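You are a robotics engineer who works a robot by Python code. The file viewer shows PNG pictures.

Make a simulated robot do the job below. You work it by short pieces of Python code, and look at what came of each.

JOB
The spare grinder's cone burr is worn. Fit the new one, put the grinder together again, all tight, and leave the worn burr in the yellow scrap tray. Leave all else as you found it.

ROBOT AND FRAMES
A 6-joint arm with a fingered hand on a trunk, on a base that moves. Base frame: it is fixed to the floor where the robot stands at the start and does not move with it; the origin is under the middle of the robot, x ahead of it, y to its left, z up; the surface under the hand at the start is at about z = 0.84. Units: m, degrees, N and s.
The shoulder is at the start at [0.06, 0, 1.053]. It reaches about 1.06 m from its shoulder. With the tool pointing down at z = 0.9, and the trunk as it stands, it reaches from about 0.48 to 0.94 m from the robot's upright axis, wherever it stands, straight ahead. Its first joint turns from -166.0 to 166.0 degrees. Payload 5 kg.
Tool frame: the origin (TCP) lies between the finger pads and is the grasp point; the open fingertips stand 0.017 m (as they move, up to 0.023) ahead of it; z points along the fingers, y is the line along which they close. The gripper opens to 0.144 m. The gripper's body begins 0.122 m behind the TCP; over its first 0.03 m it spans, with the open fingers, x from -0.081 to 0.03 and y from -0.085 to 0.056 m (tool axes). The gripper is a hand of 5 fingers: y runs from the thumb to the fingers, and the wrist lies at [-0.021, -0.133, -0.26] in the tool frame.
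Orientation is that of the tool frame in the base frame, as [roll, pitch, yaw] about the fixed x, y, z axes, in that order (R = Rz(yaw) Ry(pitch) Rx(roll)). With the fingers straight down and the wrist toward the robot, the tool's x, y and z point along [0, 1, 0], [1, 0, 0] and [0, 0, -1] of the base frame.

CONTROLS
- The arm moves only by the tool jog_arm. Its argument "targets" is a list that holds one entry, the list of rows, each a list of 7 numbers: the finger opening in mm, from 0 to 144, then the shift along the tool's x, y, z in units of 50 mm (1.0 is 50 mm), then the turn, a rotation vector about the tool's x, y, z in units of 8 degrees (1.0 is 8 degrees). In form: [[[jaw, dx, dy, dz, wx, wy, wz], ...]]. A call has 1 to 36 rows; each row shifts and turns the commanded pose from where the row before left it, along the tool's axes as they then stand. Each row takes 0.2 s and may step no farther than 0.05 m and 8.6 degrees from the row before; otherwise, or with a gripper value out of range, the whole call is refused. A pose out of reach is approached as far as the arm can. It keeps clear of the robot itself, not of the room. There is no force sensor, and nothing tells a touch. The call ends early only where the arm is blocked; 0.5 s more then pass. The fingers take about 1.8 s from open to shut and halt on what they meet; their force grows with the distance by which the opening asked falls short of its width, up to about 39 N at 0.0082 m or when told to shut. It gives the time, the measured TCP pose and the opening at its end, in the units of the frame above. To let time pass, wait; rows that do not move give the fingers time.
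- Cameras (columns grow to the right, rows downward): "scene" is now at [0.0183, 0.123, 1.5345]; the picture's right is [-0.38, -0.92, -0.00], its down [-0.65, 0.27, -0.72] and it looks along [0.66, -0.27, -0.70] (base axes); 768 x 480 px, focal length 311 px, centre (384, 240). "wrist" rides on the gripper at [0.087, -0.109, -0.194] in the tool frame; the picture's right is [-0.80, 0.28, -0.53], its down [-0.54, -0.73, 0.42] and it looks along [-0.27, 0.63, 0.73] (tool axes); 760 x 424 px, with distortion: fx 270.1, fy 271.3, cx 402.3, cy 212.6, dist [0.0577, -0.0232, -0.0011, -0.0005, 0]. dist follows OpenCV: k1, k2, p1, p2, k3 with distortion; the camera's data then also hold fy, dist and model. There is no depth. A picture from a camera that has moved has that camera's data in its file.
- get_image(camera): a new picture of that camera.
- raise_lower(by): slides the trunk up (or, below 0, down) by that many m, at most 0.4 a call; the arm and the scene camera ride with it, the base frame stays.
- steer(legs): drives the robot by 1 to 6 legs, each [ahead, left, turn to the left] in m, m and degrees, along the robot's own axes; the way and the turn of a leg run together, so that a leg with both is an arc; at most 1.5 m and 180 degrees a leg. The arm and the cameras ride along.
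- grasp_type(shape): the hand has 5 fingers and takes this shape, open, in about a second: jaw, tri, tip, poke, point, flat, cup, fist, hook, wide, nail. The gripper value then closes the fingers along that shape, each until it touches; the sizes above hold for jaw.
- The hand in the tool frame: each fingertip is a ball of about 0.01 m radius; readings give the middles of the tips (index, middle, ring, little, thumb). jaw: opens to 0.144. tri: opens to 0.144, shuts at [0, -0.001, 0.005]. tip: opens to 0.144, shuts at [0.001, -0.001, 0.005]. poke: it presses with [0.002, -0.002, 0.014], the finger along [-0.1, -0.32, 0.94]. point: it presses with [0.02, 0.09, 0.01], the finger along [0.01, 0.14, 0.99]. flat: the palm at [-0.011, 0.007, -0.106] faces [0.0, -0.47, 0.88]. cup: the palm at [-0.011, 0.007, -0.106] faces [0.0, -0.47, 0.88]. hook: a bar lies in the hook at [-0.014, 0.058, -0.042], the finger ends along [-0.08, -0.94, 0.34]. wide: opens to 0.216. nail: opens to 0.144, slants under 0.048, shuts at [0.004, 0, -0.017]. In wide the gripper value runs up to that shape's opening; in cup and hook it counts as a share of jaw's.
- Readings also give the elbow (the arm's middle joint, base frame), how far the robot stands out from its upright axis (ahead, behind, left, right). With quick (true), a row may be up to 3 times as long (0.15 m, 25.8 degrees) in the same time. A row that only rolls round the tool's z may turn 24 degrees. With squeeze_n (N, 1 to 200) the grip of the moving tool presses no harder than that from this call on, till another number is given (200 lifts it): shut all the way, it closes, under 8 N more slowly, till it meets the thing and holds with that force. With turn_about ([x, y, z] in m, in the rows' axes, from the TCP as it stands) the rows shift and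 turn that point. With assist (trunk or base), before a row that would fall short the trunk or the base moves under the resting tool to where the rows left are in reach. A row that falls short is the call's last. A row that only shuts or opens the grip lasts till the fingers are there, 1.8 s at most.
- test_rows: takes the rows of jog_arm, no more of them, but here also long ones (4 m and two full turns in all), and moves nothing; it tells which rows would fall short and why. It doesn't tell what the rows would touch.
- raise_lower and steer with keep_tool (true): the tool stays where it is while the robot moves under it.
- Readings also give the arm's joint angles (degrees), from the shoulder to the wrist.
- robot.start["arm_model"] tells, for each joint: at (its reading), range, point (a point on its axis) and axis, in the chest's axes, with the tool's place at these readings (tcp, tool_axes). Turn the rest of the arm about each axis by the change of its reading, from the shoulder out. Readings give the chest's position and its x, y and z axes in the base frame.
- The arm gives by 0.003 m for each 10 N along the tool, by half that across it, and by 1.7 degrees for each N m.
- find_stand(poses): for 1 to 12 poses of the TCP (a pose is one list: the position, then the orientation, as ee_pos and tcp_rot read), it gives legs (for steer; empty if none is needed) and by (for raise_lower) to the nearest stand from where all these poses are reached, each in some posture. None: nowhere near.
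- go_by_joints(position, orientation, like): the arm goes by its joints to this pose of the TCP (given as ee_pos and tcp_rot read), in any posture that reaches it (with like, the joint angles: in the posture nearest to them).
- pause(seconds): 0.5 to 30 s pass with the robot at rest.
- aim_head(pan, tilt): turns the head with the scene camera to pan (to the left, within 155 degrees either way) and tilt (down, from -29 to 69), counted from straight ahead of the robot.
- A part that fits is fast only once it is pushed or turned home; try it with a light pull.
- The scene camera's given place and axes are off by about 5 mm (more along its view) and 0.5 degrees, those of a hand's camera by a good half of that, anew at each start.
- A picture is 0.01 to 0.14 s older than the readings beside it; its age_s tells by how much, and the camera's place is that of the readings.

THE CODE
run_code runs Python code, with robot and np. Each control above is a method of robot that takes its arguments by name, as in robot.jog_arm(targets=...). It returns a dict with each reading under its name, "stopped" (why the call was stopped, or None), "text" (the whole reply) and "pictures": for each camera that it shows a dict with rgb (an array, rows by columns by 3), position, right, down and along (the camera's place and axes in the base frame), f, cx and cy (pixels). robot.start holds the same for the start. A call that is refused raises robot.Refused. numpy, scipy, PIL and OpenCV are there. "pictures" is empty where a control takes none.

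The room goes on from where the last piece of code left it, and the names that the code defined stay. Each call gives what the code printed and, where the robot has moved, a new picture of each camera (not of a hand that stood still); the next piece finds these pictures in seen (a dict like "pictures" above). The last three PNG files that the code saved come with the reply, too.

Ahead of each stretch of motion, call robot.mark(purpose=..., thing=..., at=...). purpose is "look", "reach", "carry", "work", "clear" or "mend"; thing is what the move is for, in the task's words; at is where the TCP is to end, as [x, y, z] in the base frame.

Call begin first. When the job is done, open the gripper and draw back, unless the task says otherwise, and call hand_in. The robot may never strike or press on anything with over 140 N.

Request:
begin()

```text
The code runs in /workdir/runs/start0.
time_s: 0.0
ee_pos: [0.4162, -0.2986, 1.109]
tcp_rot: [-179.9, 0.0, 90.0]
grip_width: 0.1437
shape: jaw
fingertips: [[0.0089, 0.0808, 0.0051], [-0.0156, 0.0818, 0.0062], [-0.0393, 0.0833, 0.0002], [-0.0609, 0.0797, -0.027], [0.0007, -0.0829, 0.0038]]
joint angles: [55.1, -9.5, 0.0, 110.2, 14.5, 71.6, -87.1]
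elbow: [0.0488, 0.0177, 1.4089]
trunk travel left (down, up): [-0.462, 0.128]
robot x, y, heading: [0.0026, 0.0023, 0.2]
stands out: [0.524, 0.319, 0.319, 0.388]
chest position: [-0.0006, -0.0002, 1.0518]
chest axes: [[1.0, 0.0, -0.0002], [0.0, 1.0, 0.0003], [0.0002, -0.0003, 1.0]]
head pan, tilt: [-22.6, 44.3]
at 0 s; pictures: scene, wrist
```

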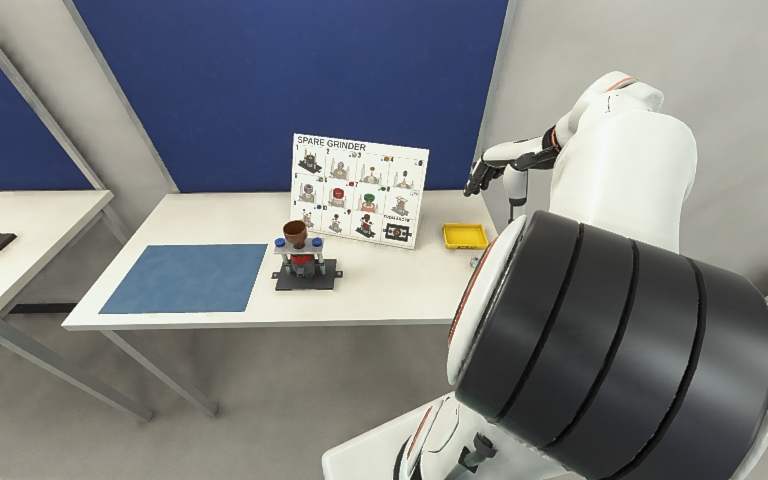

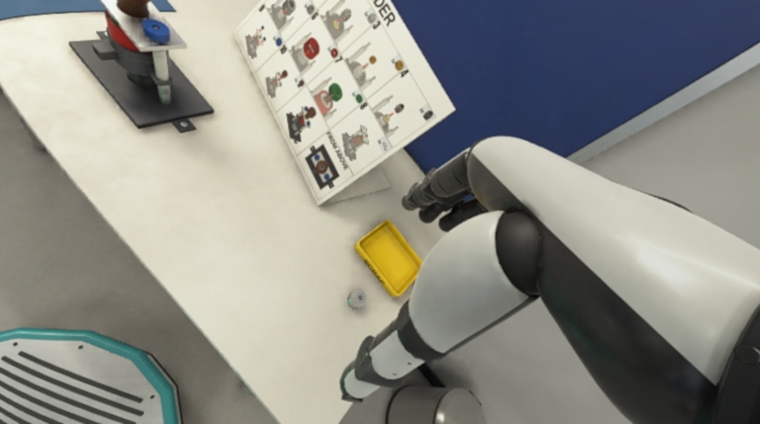

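```python
from PIL import Image
import cv2
print(robot.start.keys())
print(robot.start['arm_model'])
P=robot.start['pictures']
for k,v in P.items():
    print(k,{a:(b if a!='rgb' else b.shape) for a,b in v.items()})
def crop(p,box,s,name):
    im=Image.fromarray(p['rgb'] if isinstance(p,dict) else p).crop(box)
    im=im.resize((int(im.width*s),int(im.height*s)),Image.LANCZOS); im.save(name)
crop(P['scene'],(280,120,440,260),7,'a.png')
crop(P['scene'],(255,205,365,305),9,'b.png')
crop(P['wrist'],(40,0,470,230),3,'c.png')
```

```text
dict_keys(['stopped', 'text', 'time_s', 'ee_pos', 'tcp_rot', 'grip_width', 'shape', 'fingertips', 'joint angles', 'elbow', 'trunk travel left (down, up)', 'robot x, y, heading', 'stands out', 'chest position', 'chest axes', 'head pan, tilt', 'pictures', 'arm_model'])
{'at': [55.14, -9.53, 0.0, 110.2, 14.51, 71.65, -87.12], 'range': [[-164.0, 164.0], [-84.0, 118.0], [0.0, 0.0], [2.0, 147.0], [-164.0, 164.0], [-164.0, 164.0], [-172.0, 172.0]], 'point': [[0.0598, 0.0002, -0.1714], [0.0598, 0.0003, 0.0003], [0.0497, 0.0147, 0.1049], [0.0483, 0.0167, 0.3556], [0.1262, -0.0951, 0.3698], [0.2829, -0.32, 0.3182], [0.325, -0.3201, 0.2623]], 'axis': [[0.0002, -0.0003, -1.0], [0.8205, 0.5716, 0.0], [0.0, 0.0, 0.0], [0.8205, 0.5716, 0.0], [0.5618, -0.8064, -0.1848], [0.9917, 0.043, 0.1208], [0.6017, -0.0008, -0.7988]], 'slides': [False, False, False, False, False, False, False], 'tcp': [0.4162, -0.2989, 0.058], 'tool_axes': [[0.0005, 1.0, -0.0006], [1.0, -0.0005, -0.0002], [-0.0002, -0.0006, -1.0]]}
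scene {'position': array([0.0183, 0.123 , 1.5345]), 'right': array([-3.838e-01, -9.234e-01, -2.000e-04]), 'down': array([-0.6452,  0.2683, -0.7153]), 'along': array([ 0.6605, -0.2745, -0.6988]), 'f': 310.6, 'cx': 384.0, 'cy': 240.0, 'age_s': 0.015, 'rgb': (480, 768, 3)}
wrist {'position': array([ 0.3084, -0.2126,  1.3032]), 'right': array([ 0.285 , -0.797 ,  0.5324]), 'down': array([-0.7259, -0.5422, -0.4231]), 'along': array([ 0.6259, -0.266 , -0.7331]), 'f': 270.1, 'cx': 402.3, 'cy': 212.6, 'fy': 271.3, 'dist': array([ 0.0577, -0.0232, -0.0011, -0.0005,  0.    ]), 'model': 'radial', 'age_s': 0.018, 'rgb': (424, 760, 3)}
at 0 s; pictures: a.png, b.png, c.png
```

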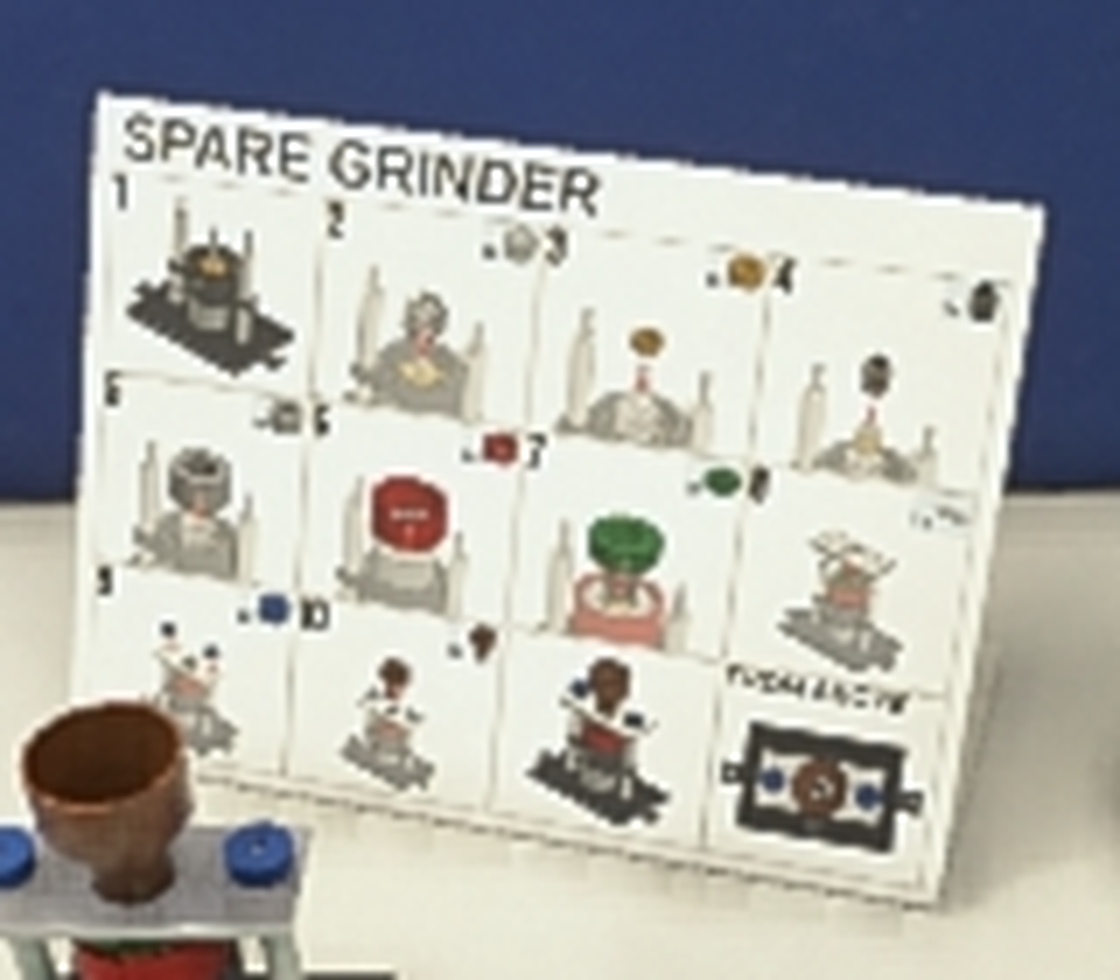

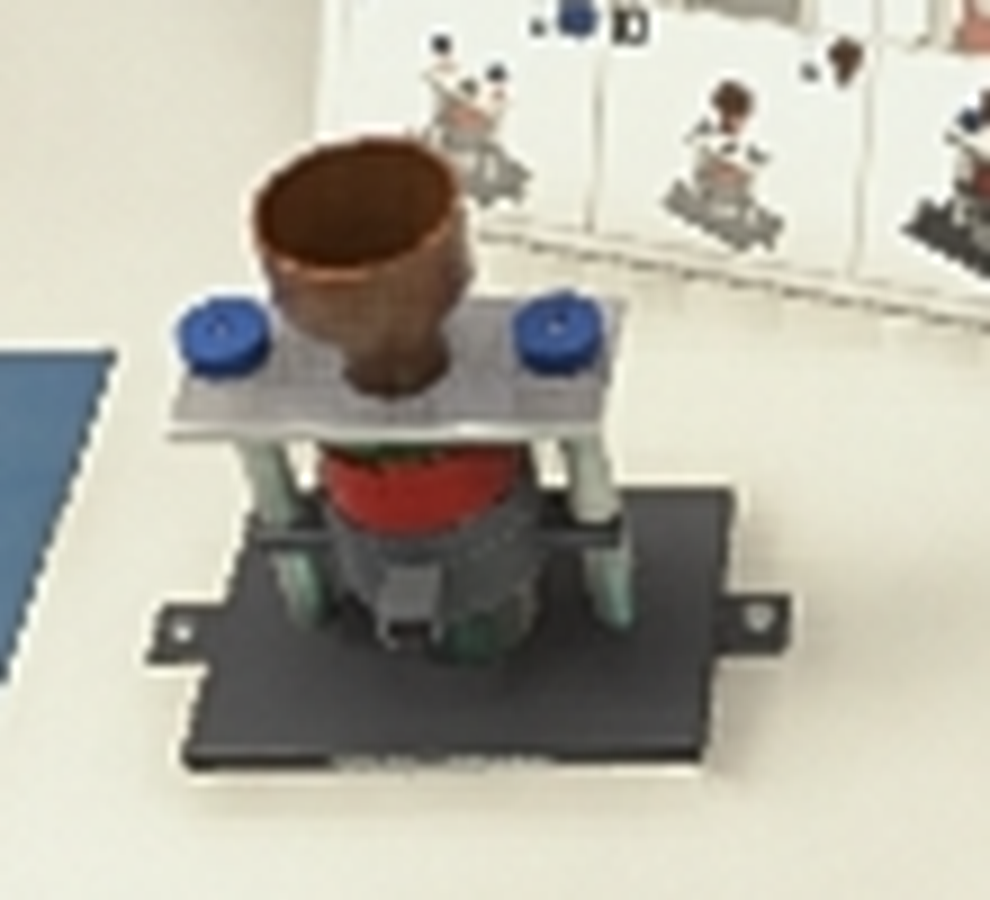

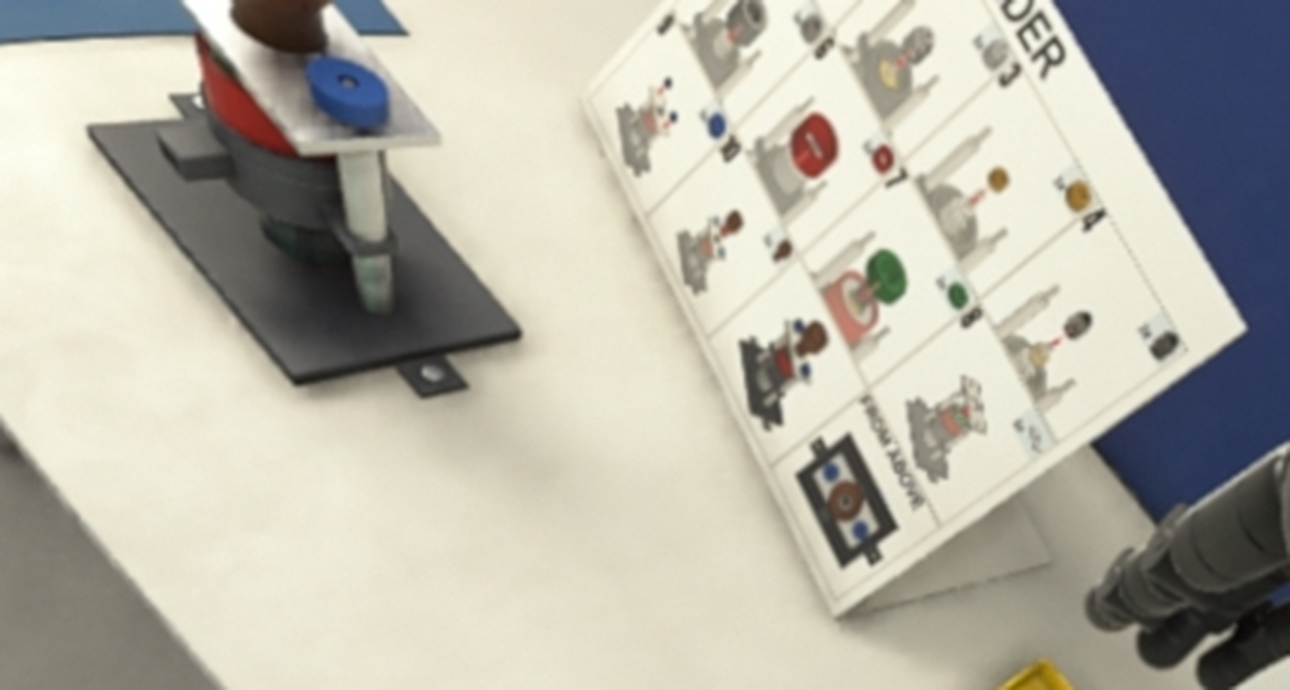

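```python
from scipy.spatial.transform import Rotation as Rot
def ray(p,u,v):
    if 'dist' in p:
        K=np.array([[p['f'],0,p['cx']],[0,p['fy'],p['cy']],[0,0,1]])
        x,y=cv2.undistortPoints(np.array([[[u,v]]],float),K,np.array(p['dist'])).ravel()
    else:
        x=(u-p['cx'])/p['f'];y=(v-p['cy'])/p['f']
    d=np.array(p['right'])*x+np.array(p['down'])*y+np.array(p['along'])
    return np.array(p['position']),d/np.linalg.norm(d)
def onz(p,u,v,z):
    o,d=ray(p,u,v); return o+d*(z-o[2])/d[2]
def proj(p,X):
    X=np.atleast_2d(X)-np.array(p['position'])
    c=np.stack([X@p['right'],X@p['down'],X@p['along']],1)
    x=c[:,0]/c[:,2];y=c[:,1]/c[:,2]
    if 'dist' in p:
        k1,k2,p1,p2,k3=p['dist'];r2=x*x+y*y;s=1+k1*r2+k2*r2**2
        x,y=x*s+2*p1*x*y+p2*(r2+2*x*x),y*s+p1*(r2+2*y*y)+2*p2*x*y
        return np.stack([x*p['f']+p['cx'],y*p['fy']+p['cy']],1).squeeze()
    return np.stack([x*p['f']+p['cx'],y*p['f']+p['cy']],1).squeeze()
def tri(*obs):
    A=np.zeros((3,3));b=np.zeros(3);L=[]
    for p,u,v in obs:
        o,d=ray(p,u,v);M=np.eye(3)-np.outer(d,d);A+=M;b+=M@o;L.append((M,o))
    X=np.linalg.solve(A,b)
    return X,[round(float(np.linalg.norm(M@(X-o))),4) for M,o in L]
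np.set_printoptions(precision=4,suppress=True)
S0,W0=P['scene'],P['wrist']
sb=lambda u,v:(255+u/9-.5,205+v/9-.5)
wc=lambda u,v:(40+u/3-.5,v/3-.5)
print('blue R',tri((S0,*sb(557,325)),(W0,*wc(347,82))))
print('screw R',tri((S0,*sb(762,617)),(W0,*wc(432,373))))
print('screw L',tri((S0,*sb(182,631)),(W0,*wc(200,101))))
print('base front R',tri((S0,*sb(703,752)),(W0,*wc(296,378))))
print('base back R',tri((S0,*sb(733,488)),(W0,*wc(520,331))))
print('base front L',tri((S0,*sb(183,757)),(W0,*wc(88,127))))
print('plate front R',tri((S0,*sb(598,425)),(W0,*wc(300,147))))
print('plate back R',tri((S0,*sb(624,299)),(W0,*wc(438,137))))
print('burr',tri((S0,474,262),(W0,357,298)))
for n,uv in dict(mat=[(148,245),(268,244),(245,311),(99,313)],table=[(62,324),(165,194),(450,319),(480,192)],tray=[(444,224),(482,224),(488,245),(446,245)],board=[(414,249),(290,225)]).items():
    print(n,[onz(S0,*q,0.84) for q in uv])
crop(S0,(430,210,510,280),10,'a.png')
crop(W0,(320,205,440,325),8,'b.png')
```

```text
blue R (array([0.6071, 0.0652, 0.9796]), [0.0001, 0.0001])
screw R (array([0.5892, 0.0236, 0.8511]), [0.0, 0.0])
screw L (array([0.6549, 0.1937, 0.8503]), [0.0004, 0.0004])
base front R (array([0.5465, 0.0552, 0.85  ]), [0.0003, 0.0003])
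base back R (array([0.6443, 0.0167, 0.8518]), [0.0005, 0.0005])
base front L (array([0.6035, 0.2006, 0.8514]), [0.0, 0.0])
plate front R (array([0.5788, 0.0624, 0.9634]), [0.001, 0.001])
plate back R (array([0.6258, 0.0428, 0.9645]), [0.0002, 0.0002])
burr (array([ 0.4764, -0.3553,  0.8505]), [0.0017, 0.0017])
mat [array([0.9393, 0.5449, 0.84  ]), array([0.7987, 0.1954, 0.84  ]), array([0.5699, 0.2842, 0.84  ]), array([0.7082, 0.6325, 0.84  ])]
table [array([0.7065, 0.7111, 0.84  ]), array([1.2213, 0.5177, 0.84  ]), array([ 0.3454, -0.1944,  0.84  ]), array([ 0.7757, -0.5869,  0.84  ])]
tray [array([ 0.6683, -0.3666,  0.84  ]), array([ 0.619 , -0.4851,  0.84  ]), array([ 0.5282, -0.4434,  0.84  ]), array([ 0.579 , -0.3214,  0.84  ])]
board [array([ 0.602 , -0.2205,  0.84  ]), array([0.863 , 0.1146, 0.84  ])]
at 0 s; pictures: a.png, b.png
```

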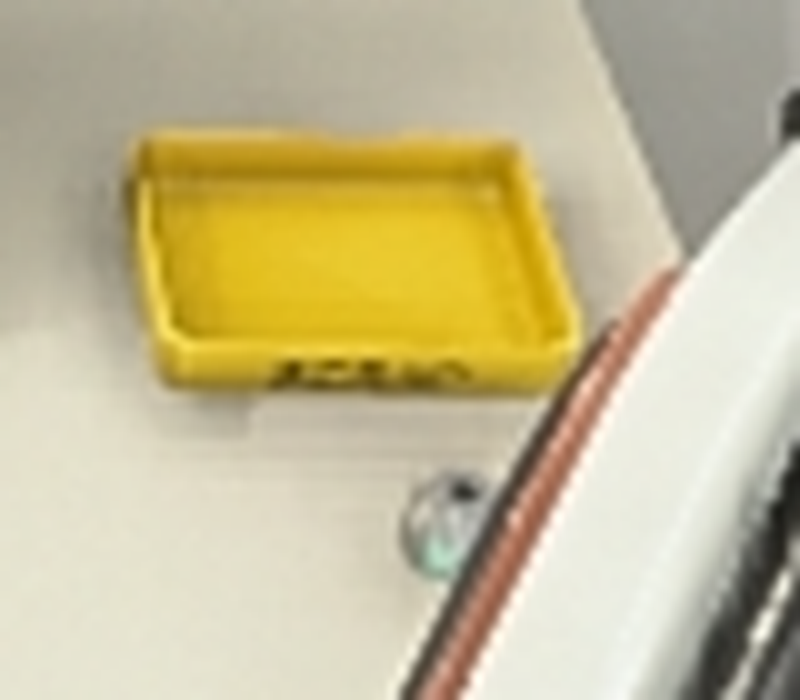

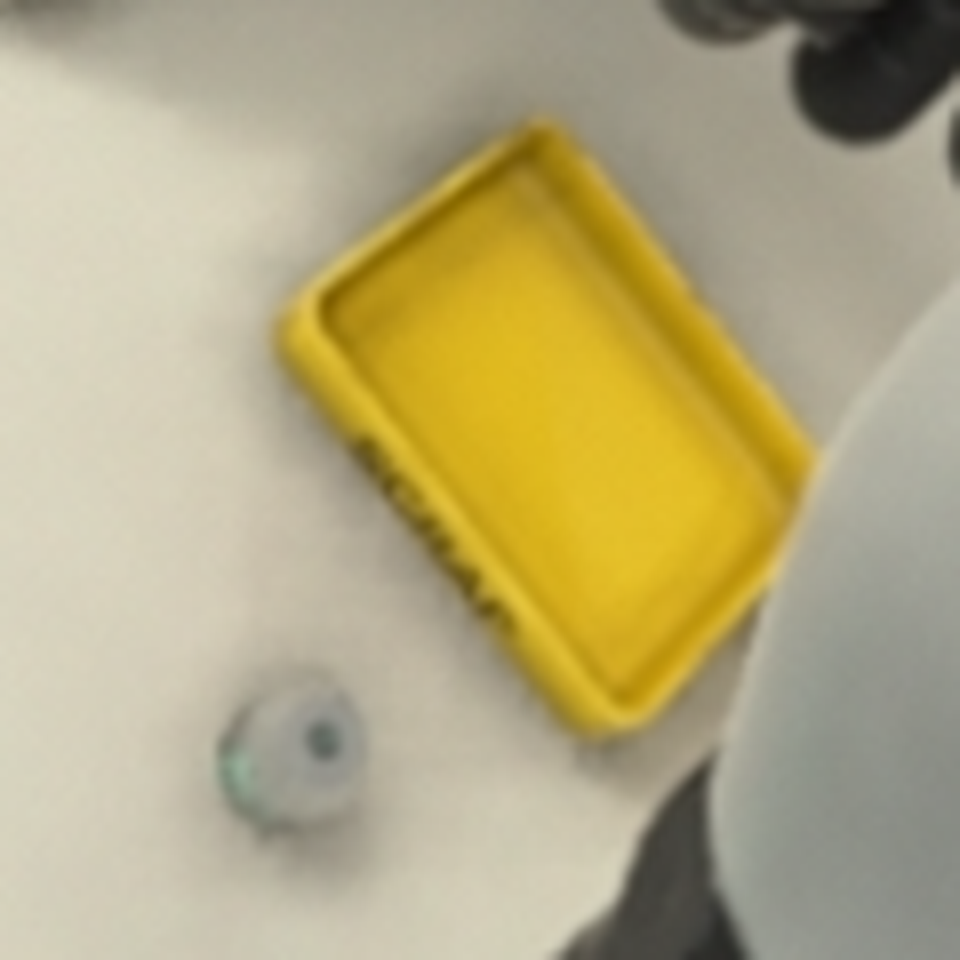

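```python
from scipy.optimize import least_squares
AM=robot.start['arm_model']
q0=np.array(AM['at']);PT=np.array(AM['point']);AX=np.array(AM['axis']);RG=np.array(AM['range'])
T0p=np.array(AM['tcp']);T0R=np.array(AM['tool_axes']).T
J=[0,1,3,4,5,6]
CH=np.array(robot.start['chest position'])
def fk(q,ch=None,full=False):
    ch=CH if ch is None else ch
    R=np.eye(3);t=np.zeros(3);pts=[]
    for j in J:
        pts.append(R@PT[j]+t+ch)
        Rj=Rot.from_rotvec(AX[j]/np.linalg.norm(AX[j])*np.radians(q[j]-q0[j])).as_matrix()
        t=t+R@(PT[j]-Rj@PT[j]);R=R@Rj
    if full: return pts
    return R@T0p+t+ch,R@T0R
def ik(p,R,qs,ch=None):
    def f(x):
        q=np.zeros(7);q[J]=x;a,b=fk(q,ch)
        return np.r_[(a-p)*3,Rot.from_matrix(b@R.T).as_rotvec()]
    r=least_squares(f,np.clip(np.array(qs)[J],RG[J,0]+.01,RG[J,1]-.01),bounds=(RG[J,0],RG[J,1]),x_scale=50)
    q=np.zeros(7);q[J]=r.x;return q,np.linalg.norm(r.fun)
def RD(yaw):  # fingers down, yaw 90 = wrist toward robot
    return Rot.from_euler('xyz',[180,0,yaw],degrees=True).as_matrix()
G=np.array([0.623,0.109])
for z in (0.98,0.92):
  for sgn in (1,-1):
    q=q0.copy()
    for y in range(0,220,20):
        q,e=ik(np.r_[G,z],RD(90+sgn*y),q); print(z,90+sgn*y,q.round(0),round(e,3))
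S1=robot.get_image(camera='scene');print(S1.keys() if isinstance(S1,dict) else S1)
```

```text
0.98 90 [-11.   3.   0. 115. -24.  30.  16.] 0.0
0.98 110 [ -6.   5.   0. 114.  12.  31. -37.] 0.0
0.98 130 [ -1.   9.   0. 109.  26.  45. -76.] 0.0
0.98 150 [   2.   15.    0.  101.   25.   62. -101.] 0.0
0.98 170 [   3.   22.    0.   91.   18.   80. -122.] 0.0
0.98 190 [   2.   30.    0.   80.    7.   98. -141.] 0.0
0.98 210 [  -0.   37.    0.   69.   -7.  116. -161.] 0.0
0.98 230 [  -5.   38.    0.   66.  -17.  120. -172.] 0.13
0.98 250 [ -13.   34.    0.   74.  -21.  112. -172.] 0.36
0.98 270 [ -20.   29.    0.   84.  -28.  102. -172.] 0.561
0.98 290 [ -28.   24.    0.   97.  -38.   89. -172.] 0.72
0.98 90 [-11.   3.   0. 115. -24.  30.  16.] 0.0
0.98 70 [-17.   5.   0. 113. -49.  43.  52.] 0.0
0.98 50 [-22.  10.   0. 107. -59.  60.  69.] 0.0
0.98 30 [-24.  16.   0.  99. -63.  79.  79.] 0.0
0.98 10 [-24.  23.   0.  89. -65.  96.  86.] 0.0
0.98 -10 [-23.  31.   0.  78. -68. 114.  90.] 0.0
0.98 -30 [-21.  38.   0.  67. -71. 132.  93.] 0.0
0.98 -50 [-18.  44.   0.  56. -76. 150.  94.] 0.0
0.98 -70 [-14.  48.   0.  50. -78. 164.  99.] 0.01
0.98 -90 [-11.  49.   0.  49. -67. 164. 118.] 0.015
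0.98 -110 [ -7.  48.   0.  50. -47. 153. 145.] 0.0
0.92 90 [-11.   8.   0. 119. -28.  21.  26.] 0.0
0.92 110 [ -6.   9.   0. 117.  22.  22. -43.] 0.0
0.92 130 [ -1.  13.   0. 112.  36.  38. -83.] 0.0
0.92 150 [   2.   19.    0.  104.   31.   55. -106.] 0.0
0.92 170 [   3.   26.    0.   95.   22.   73. -124.] 0.0
0.92 190 [   2.   33.    0.   84.   11.   90. -142.] 0.0
0.92 210 [  -0.   39.    0.   73.   -3.  107. -161.] 0.0
0.92 230 [  -5.   42.    0.   69.  -14.  114. -172.] 0.104
0.92 250 [ -12.   38.    0.   75.  -20.  107. -172.] 0.327
0.92 270 [ -20.   33.    0.   85.  -27.   97. -172.] 0.519
0.92 290 [ -27.   29.    0.   98.  -37.   85. -172.] 0.668
0.92 90 [-11.   8.   0. 119. -28.  21.  26.] 0.0
0.92 70 [-17.  10.   0. 117. -55.  35.  64.] 0.0
0.92 50 [-22.  14.   0. 111. -62.  54.  79.] 0.0
0.92 30 [-24.  20.   0. 103. -63.  72.  87.] 0.0
0.92 10 [-24.  27.   0.  93. -63.  89.  93.] 0.0
0.92 -10 [-23.  34.   0.  82. -64. 105.  98.] 0.0
0.92 -30 [-21.  41.   0.  71. -64. 121. 102.] 0.0
0.92 -50 [-18.  46.   0.  61. -65. 136. 107.] 0.0
0.92 -70 [-14.  50.   0.  55. -62. 146. 115.] 0.0
0.92 -90 [-11.  52.   0.  52. -53. 147. 131.] 0.0
0.92 -110 [ -7.  50.   0.  55. -36. 138. 155.] 0.0
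dict_keys(['stopped', 'text', 'taken', 'pictures'])
at 0 s; pictures: none, as the robot has not moved
```

```python
sa=lambda u,v:(280+u/7-.5,120+v/7-.5)
TR,e=tri((S0,*sa(1045,207)),(W0,*wc(1246,327)));print(TR,e)
BR,e=tri((S0,*sa(938,905)),(W0,*wc(838,615)));print(BR,e)
# top left: same height as top right
TL=onz(S0,*sa(98,92),TR[2]);BL=BR+TL-TR;print(TL,BL,proj(W0,BL),np.linalg.norm(TL-TR),np.linalg.norm(TR-BR))
def rect(p,W=1500,box=(0,0,1,1)):
    a,b,c,d=box
    H=int(W*np.linalg.norm(TR-BR)*(d-b)/np.linalg.norm(TL-TR)/(c-a))
    u,v=np.meshgrid(np.linspace(a,c,W),np.linspace(b,d,H))
    X=TL+u.reshape(-1,1)*(TR-TL)+v.reshape(-1,1)*(BR-TR)
    m=proj(p,X).reshape(H,W,2).astype(np.float32)
    return cv2.remap(p['rgb'],m[...,0],m[...,1],cv2.INTER_CUBIC)
ws=[robot.get_image(camera='wrist')['pictures']['wrist'] for i in range(4)]
Wm=dict(ws[0]);Wm['rgb']=np.mean([w['rgb'] for w in ws],0).astype(np.uint8)
Image.fromarray(rect(Wm)).save('a.png')
print(np.abs(ws[0]['rgb'].astype(int)-ws[1]['rgb']).mean())
```

```text
[ 0.7152 -0.3036  1.1041] [0.0008, 0.0008]
[ 0.5962 -0.2152  0.8487] [0.0, 0.0]
[0.9671 0.0294 1.1041] [0.8481 0.1178 0.8487] [233.9778  30.4071] 0.4175862841331573 0.29536516195118384
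9.208776067527308
at 0 s; pictures: a.png
```

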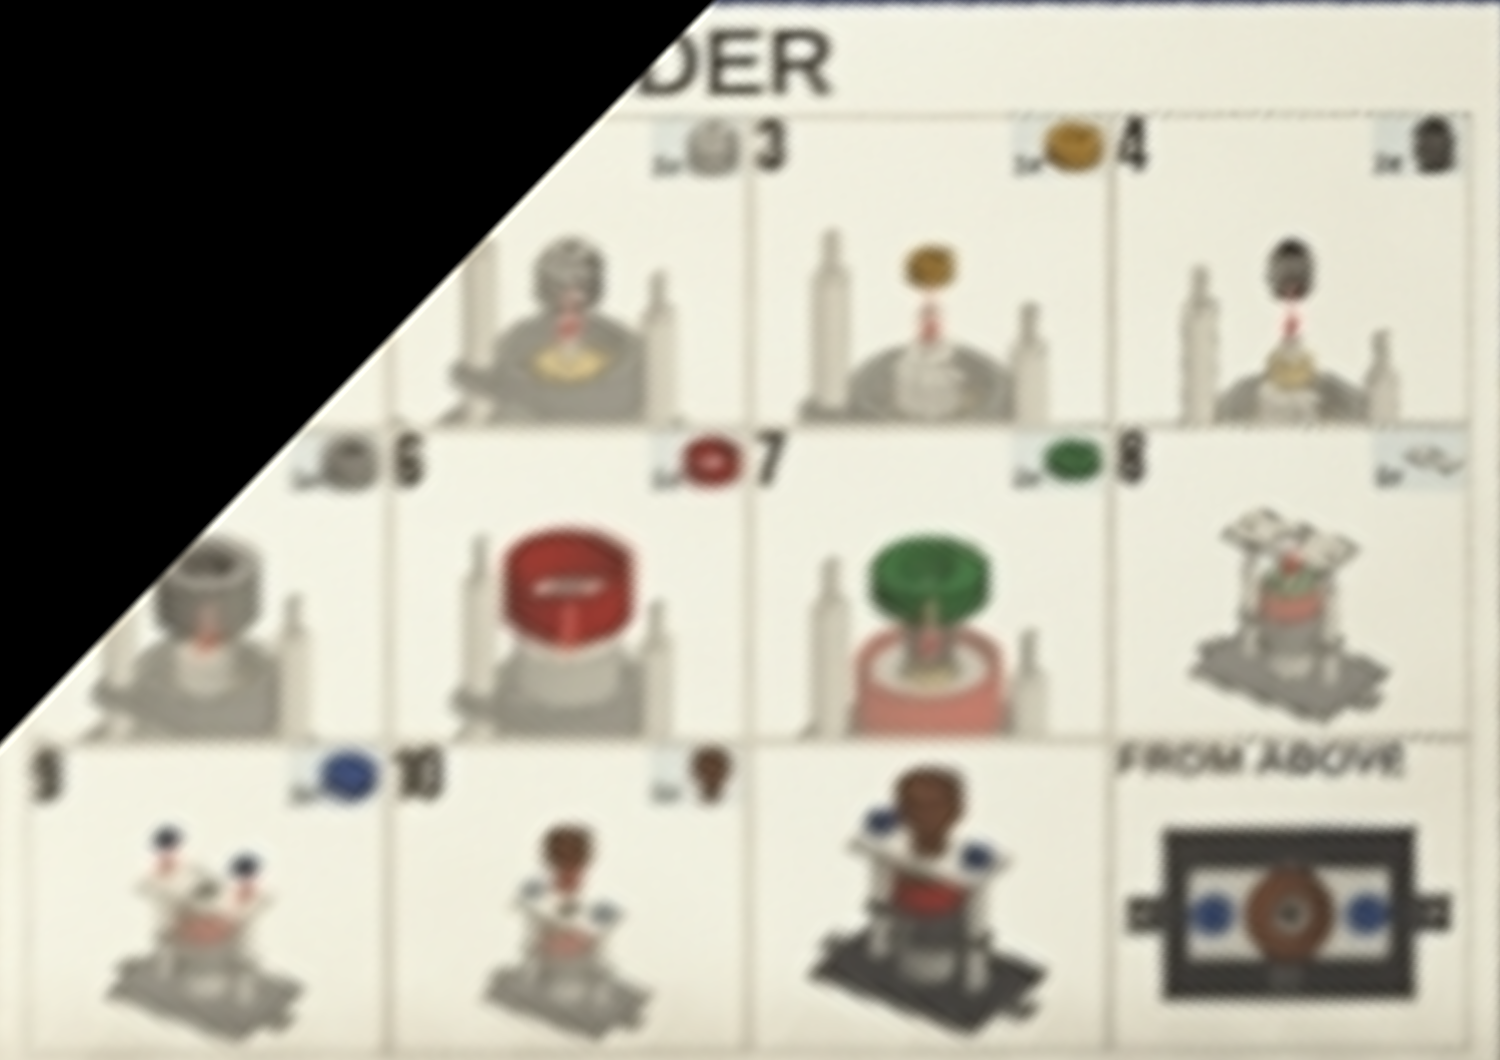

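```python
G=np.array([0.622,0.1087]);U=np.array([0.36,0.933]);U/=np.linalg.norm(U);N=np.array([U[1],-U[0]])
def circ(c,r,n=60):
    a=np.linspace(0,2*np.pi,n);return np.c_[c[0]+r*np.cos(a),c[1]+r*np.sin(a),np.full(n,c[2])]
def avg(cam,n=5):
    ws=[robot.get_image(camera=cam)['pictures'][cam] for i in range(n)]
    w=dict(ws[-1]);w['rgb']=np.mean([x['rgb'] for x in ws],0).round().astype(np.uint8);return w
def show(p,box,s,name,curves=(),pts=(),gamma=1.0):
    x0,y0,x1,y1=[int(b) for b in box]
    im=np.array(Image.fromarray(p['rgb']).crop((x0,y0,x1,y1)).resize(((x1-x0)*s,(y1-y0)*s),Image.BICUBIC))
    if gamma!=1: im=(255*(im/255.)**gamma).astype(np.uint8)
    cols=[(255,0,255),(0,255,0),(0,255,255),(255,128,0),(255,255,0),(255,0,0)]
    for i,c in enumerate(curves):
        uv=(proj(p,c)-[x0,y0]+.5)*s-.5
        cv2.polylines(im,[(uv*16).astype(np.int32)],False,cols[i%6],1,cv2.LINE_AA,4)
    for i,c in enumerate(pts):
        uv=(proj(p,c)-[x0,y0]+.5)*s-.5
        cv2.drawMarker(im,tuple(int(round(a)) for a in uv),cols[i%6],cv2.MARKER_CROSS,12,1)
    Image.fromarray(im).save(name)
    return lambda u,v:(x0+(u+.5)/s-.5,y0+(v+.5)/s-.5)
S0=avg('scene')
def onaxis(p,u,v,xy):
    o,d=ray(p,u,v);t=np.dot(np.array(xy)-o[:2],d[:2])/np.dot(d[:2],d[:2]);return o+d*t
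print(onaxis(S0,*sb(360,205),G))
show(S0,(265,210,350,298),11,'a.png',[circ([*G,1.033],.028),circ([*G,0.964],.015),circ([*(G-.046*U),0.978],.014),circ([*(G+.046*U),0.978],.014),circ([*G,0.918],.031)])

def rd(r):
    global LAST
    LAST=r
    return np.array(r['ee_pos']),Rot.from_euler('xyz',r['tcp_rot'],degrees=True).as_matrix()
CP,CR=np.array(robot.start['ee_pos']),RD(90);CJ=144.
LOG=[]
def rows_for(poses):
    p,R=CP.copy(),CR.copy();rows=[]
    for (p2,R2,j) in poses:
        rows.append([float(j),*map(float,R.T@(p2-p)/0.05),*map(float,np.degrees(Rot.from_matrix(R.T@R2).as_rotvec())/8)]);p,R=np.array(p2),R2
    return rows
def status(r,tag=''):
    p,R=rd(r)
    print(tag,'t',r['time_s'],'pos',p,'err mm',((p-CP)*1000).round(1),'rot err',np.degrees(Rot.from_matrix(R@CR.T).as_rotvec()).round(2),'yaw',r['tcp_rot'][2],'grip',r['grip_width'],'STOP '+str(r['stopped']) if r['stopped'] else '')
    LOG.append((tag,CP.copy(),CR.copy(),{k:v for k,v in r.items() if k not in('pictures',)}))
def run(poses,tag='',**kw):
    global CP,CR,CJ
    r=None
    for i in range(0,len(poses),36):
        part=poses[i:i+36]
        r=robot.jog_arm(targets=[rows_for(part)],**kw)
        CP,CR,CJ=np.array(part[-1][0],float),part[-1][1],part[-1][2]
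        if r['stopped']:
            status(r,tag);print(r['text']);raise RuntimeError('stopped')
    status(r,tag);return r
def yaw_of(R): return np.degrees(np.arctan2(R[1,0],R[0,0]))
CY=90.
def path(wps,blend=0.03):
    """wps: (pos,yaw,jaw,step); straight legs with rounded corners, tool down"""
    X=[np.r_[CP,CY,CJ]]+[np.r_[w[0],w[1],w[2]] for w in wps];V=[w[3] for w in wps]
    T=[max(np.linalg.norm(b[:3]-a[:3])/v,abs(b[3]-a[3])/8.0,1e-3) for a,b,v in zip(X,X[1:],V)]
    t=np.r_[0,np.cumsum(T)];n=int(np.ceil(t[-1]-1e-6));X=np.array(X)
    ts=np.linspace(0,t[-1],n*20+1);F=np.stack([np.interp(ts,t,X[:,k]) for k in range(5)],1)
    if blend and n>2:
        w=21;Fp=np.r_[np.repeat(F[:1],w//2,0),F,np.repeat(F[-1:],w//2+20,0)]
        F=np.stack([np.convolve(Fp[:,k],np.ones(w)/w,'valid') for k in range(5)],1);n+=1
    return [F[20*i] for i in range(1,n+1)]
def go(wps,tag='',blend=True,**kw):
    global CY
    F=path(wps,blend);r=run([(f[:3],RD(f[3]),min(144,max(0,f[4]))) for f in F],tag,**kw);CY=F[-1][3];return r
def grip(j,tag='grip',**kw):
    return run([(CP,CR,j)],tag,**kw)
```

```text
[0.622  0.1083 1.0278]
at 0 s; pictures: a.png
```

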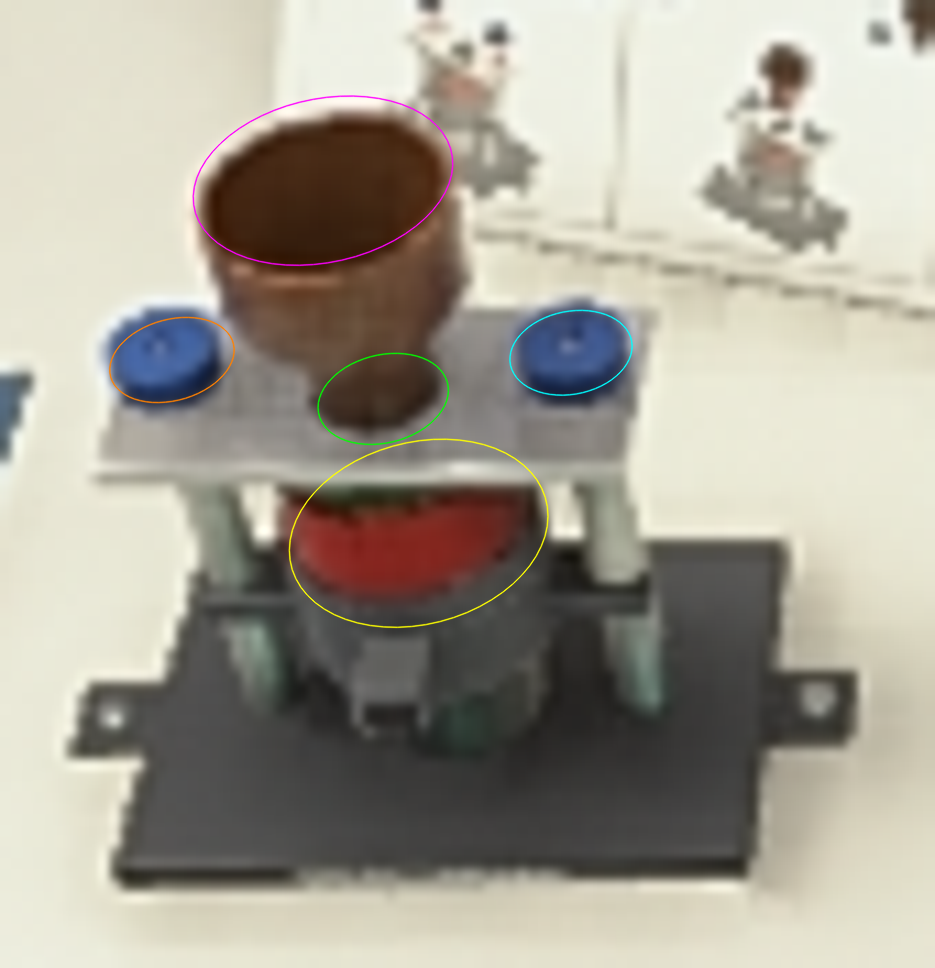

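```python
robot.mark(purpose='reach',thing='hopper of the spare grinder',at=[0.622,0.109,1.012])
r=robot.grasp_type(shape='tri');print(r['text'])
r=go([([0.565,-0.005,1.085],75,105,0.04)],'via');print(r['text'])
W1=avg('wrist');S1=avg('scene')
Image.fromarray(rect(W1)).save('a.png')
```

```text
time_s: 0.9
ee_pos: [0.4161, -0.2987, 1.1092]
tcp_rot: [-179.9, 0.0, 89.9]
grip_width: 0.1434
shape: tri
fingertips: [[0.0118, 0.0805, 0.0051], [-0.013, 0.0821, 0.006], [-0.0358, -0.0097, -0.0759], [-0.0517, -0.0128, -0.0801], [0.0007, -0.0829, 0.0038]]
joint angles: [55.1, -9.6, 0.0, 110.2, 14.5, 71.6, -87.1]
elbow: [0.0472, 0.0183, 1.4084]
trunk travel left (down, up): [-0.462, 0.128]
robot x, y, heading: [0.0026, 0.0023, 0.2]
stands out: [0.524, 0.319, 0.319, 0.388]
chest position: [-0.0006, -0.0002, 1.0518]
chest axes: [[1.0, 0.0, -0.0002], [0.0, 1.0, 0.0003], [0.0002, -0.0003, 1.0]]
head pan, tilt: [-22.6, 44.3]
via t 4.2 pos [ 0.5649 -0.0045  1.0859] err mm [-0.1  0.5  0.9] rot err [-0.17  0.15 -0.  ] yaw 75.0 grip 0.1026 
time_s: 4.2
ee_pos: [0.5649, -0.0045, 1.0859]
tcp_rot: [-179.9, 0.2, 75.0]
grip_width: 0.1026
shape: tri
fingertips: [[0.0122, 0.0623, 0.0049], [-0.0126, 0.0624, 0.0046], [-0.035, -0.0096, -0.0789], [-0.0517, -0.0118, -0.0883], [0.0003, -0.064, 0.0043]]
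joint angles: [-1.3, -12.3, 0.0, 116.2, -27.5, 48.0, 11.8]
elbow: [0.0192, 0.0021, 1.4036]
joints allow a turn about the tool's z of: [130.0, -130.0]
trunk travel left (down, up): [-0.462, 0.128]
robot x, y, heading: [0.0026, 0.0023, 0.2]
stands out: [0.663, 0.319, 0.319, 0.319]
chest position: [0.0008, 0.0009, 1.0534]
chest axes: [[1.0, 0.0, -0.0004], [0.0, 1.0, -0.0004], [0.0004, 0.0004, 1.0]]
head pan, tilt: [-22.6, 44.3]
at 4 s; pictures: scene, wrist, a.png
```

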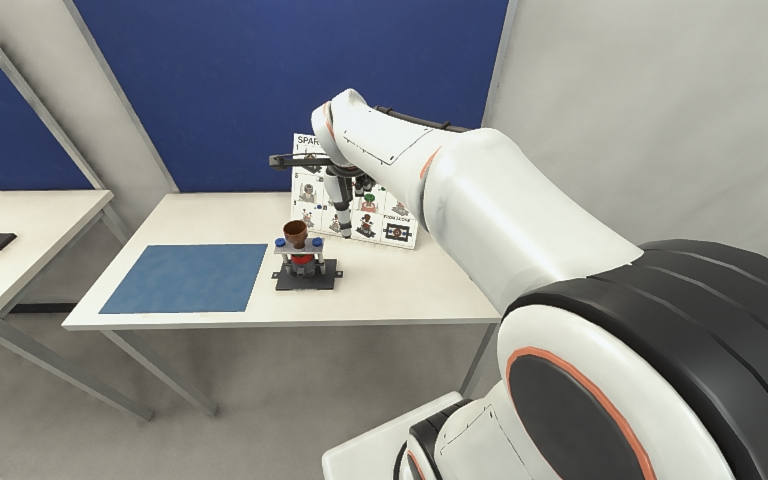

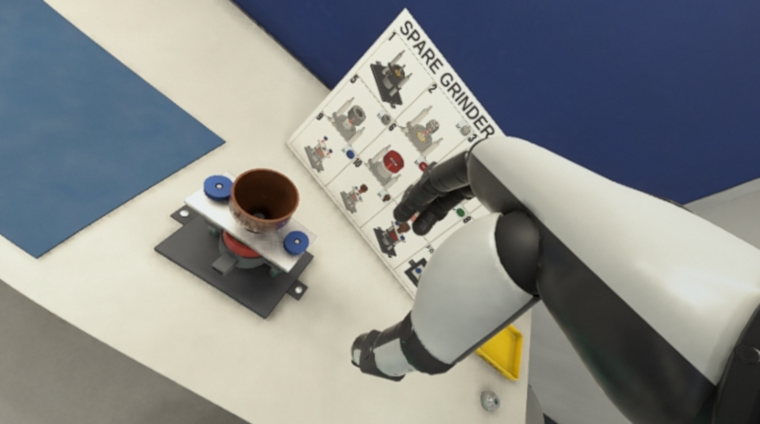

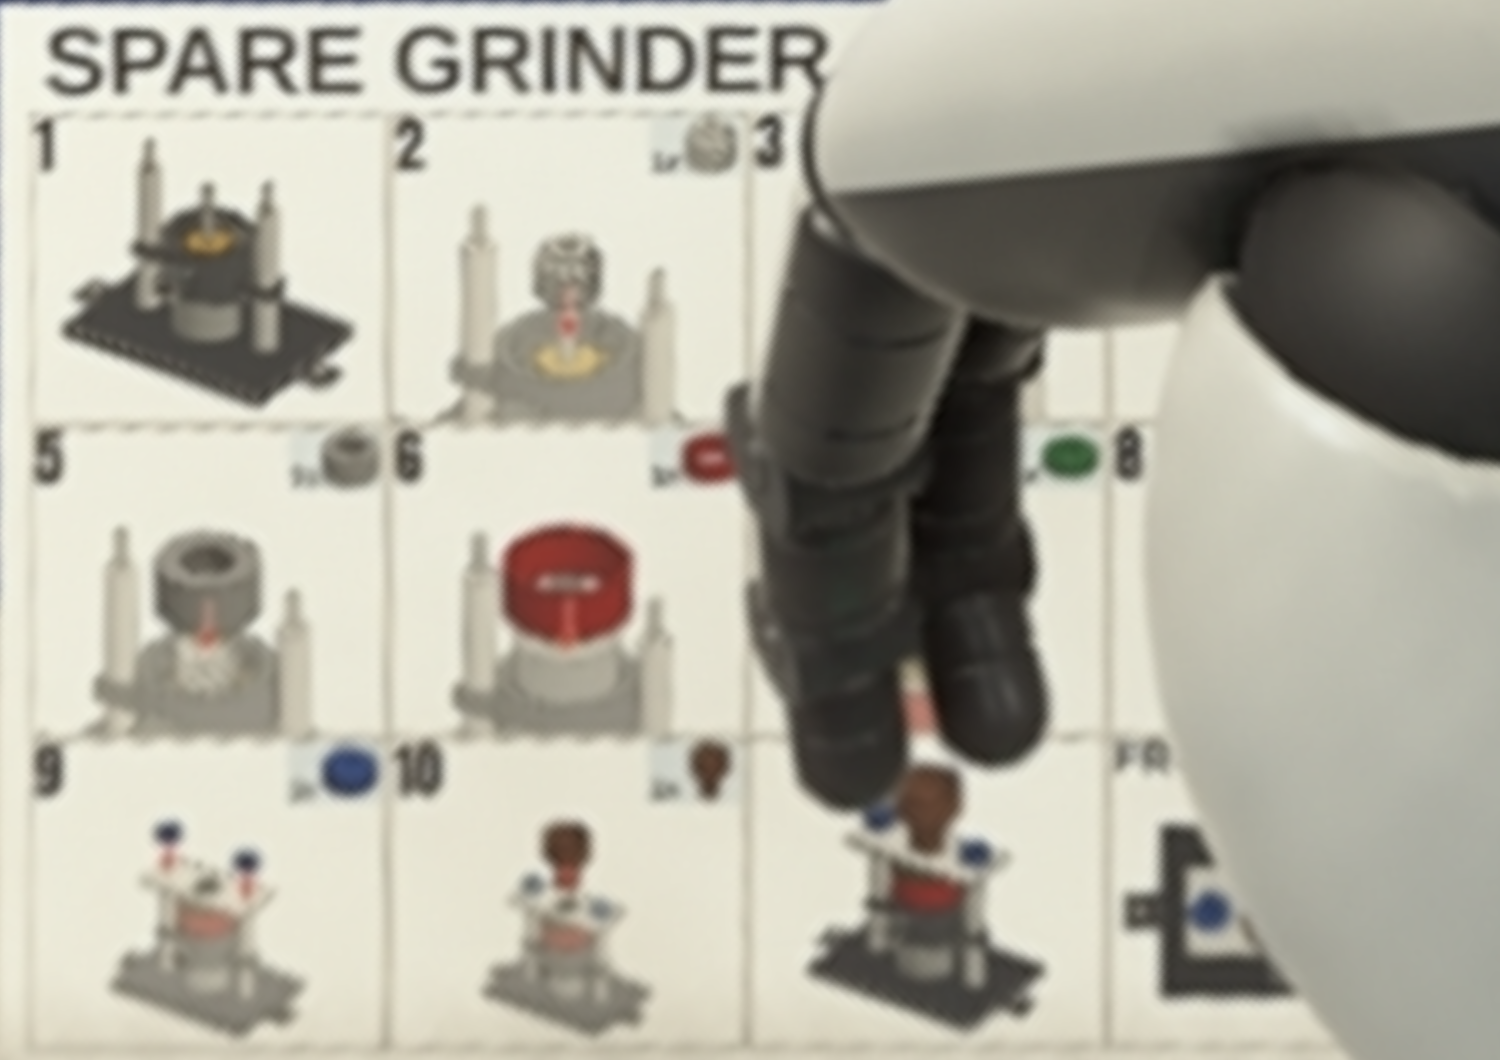

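```python
f1=show(W1,(145,160,325,325),6,'a.png',[circ([*G,1.028],.028)],pts=[[*(G-.046*U),0.978],[*(G+.047*U),0.978]])
f2=show(W1,(465,375,515,424),14,'b.png')
```

```text
at 4 s; pictures: a.png, b.png
```

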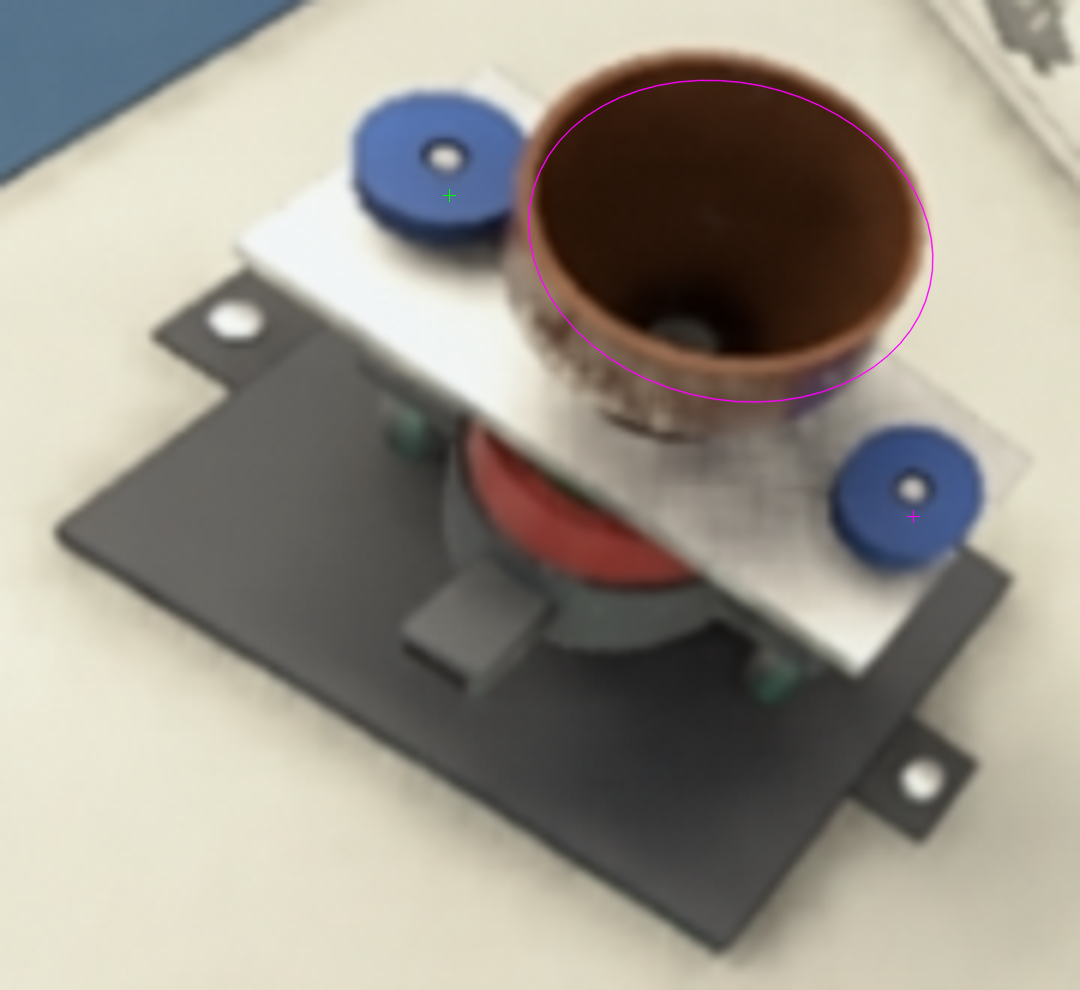

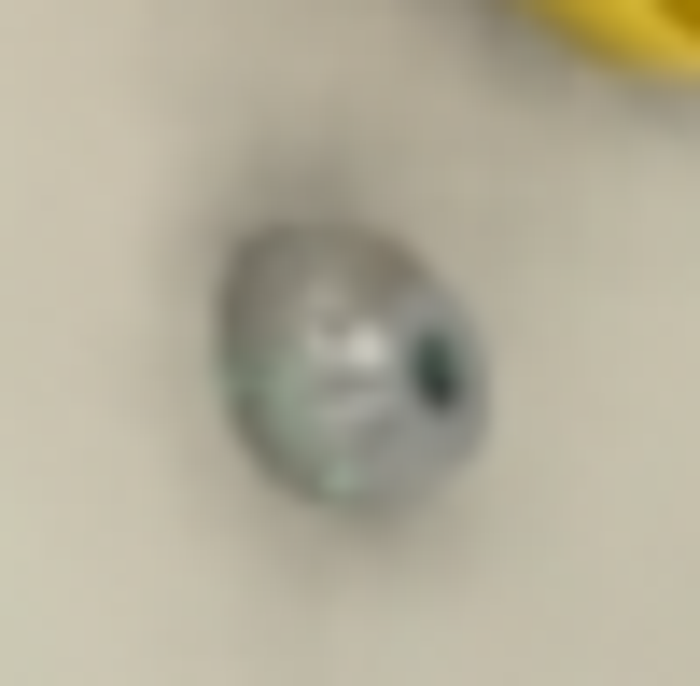

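```python
W0=Wm
def corners(p,uvs,win=4):
    g=cv2.cvtColor(p['rgb'],cv2.COLOR_RGB2GRAY)
    c=np.array(uvs,np.float32).reshape(-1,1,2).copy()
    cv2.cornerSubPix(g,c,(win,win),(-1,-1),(3,40,0.001));return c.reshape(-1,2)
f0=show(W0,(60,0,220,140),7,'a.png')
fs=show(S0,(265,210,350,298),11,'b.png')
print(corners(W1,[(225,143),(37,257),(406,9),(286,143)]))
print(corners(S0,[(268,244),(245,311),(293,133),(429,149),(99,313),(148,245)],3))
print(corners(W0,[(176,11),(455,109),(319,205)],3))
show(W0,(335,275,380,320),14,'c.png')
```

```text
[[225.7842 141.4481]
 [ 36.0602 258.6407]
 [404.8806   7.286 ]
 [284.3185 141.3696]]
[[267.6048 243.422 ]
 [244.1012 311.0073]
 [293.7444 132.7421]
 [428.647  149.3766]
 [ 97.33   313.5738]
 [147.5736 244.8008]]
[[176.248   11.4296]
 [455.3462 109.0045]
 [316.9365 205.9658]]
at 4 s; pictures: a.png, b.png, c.png
```

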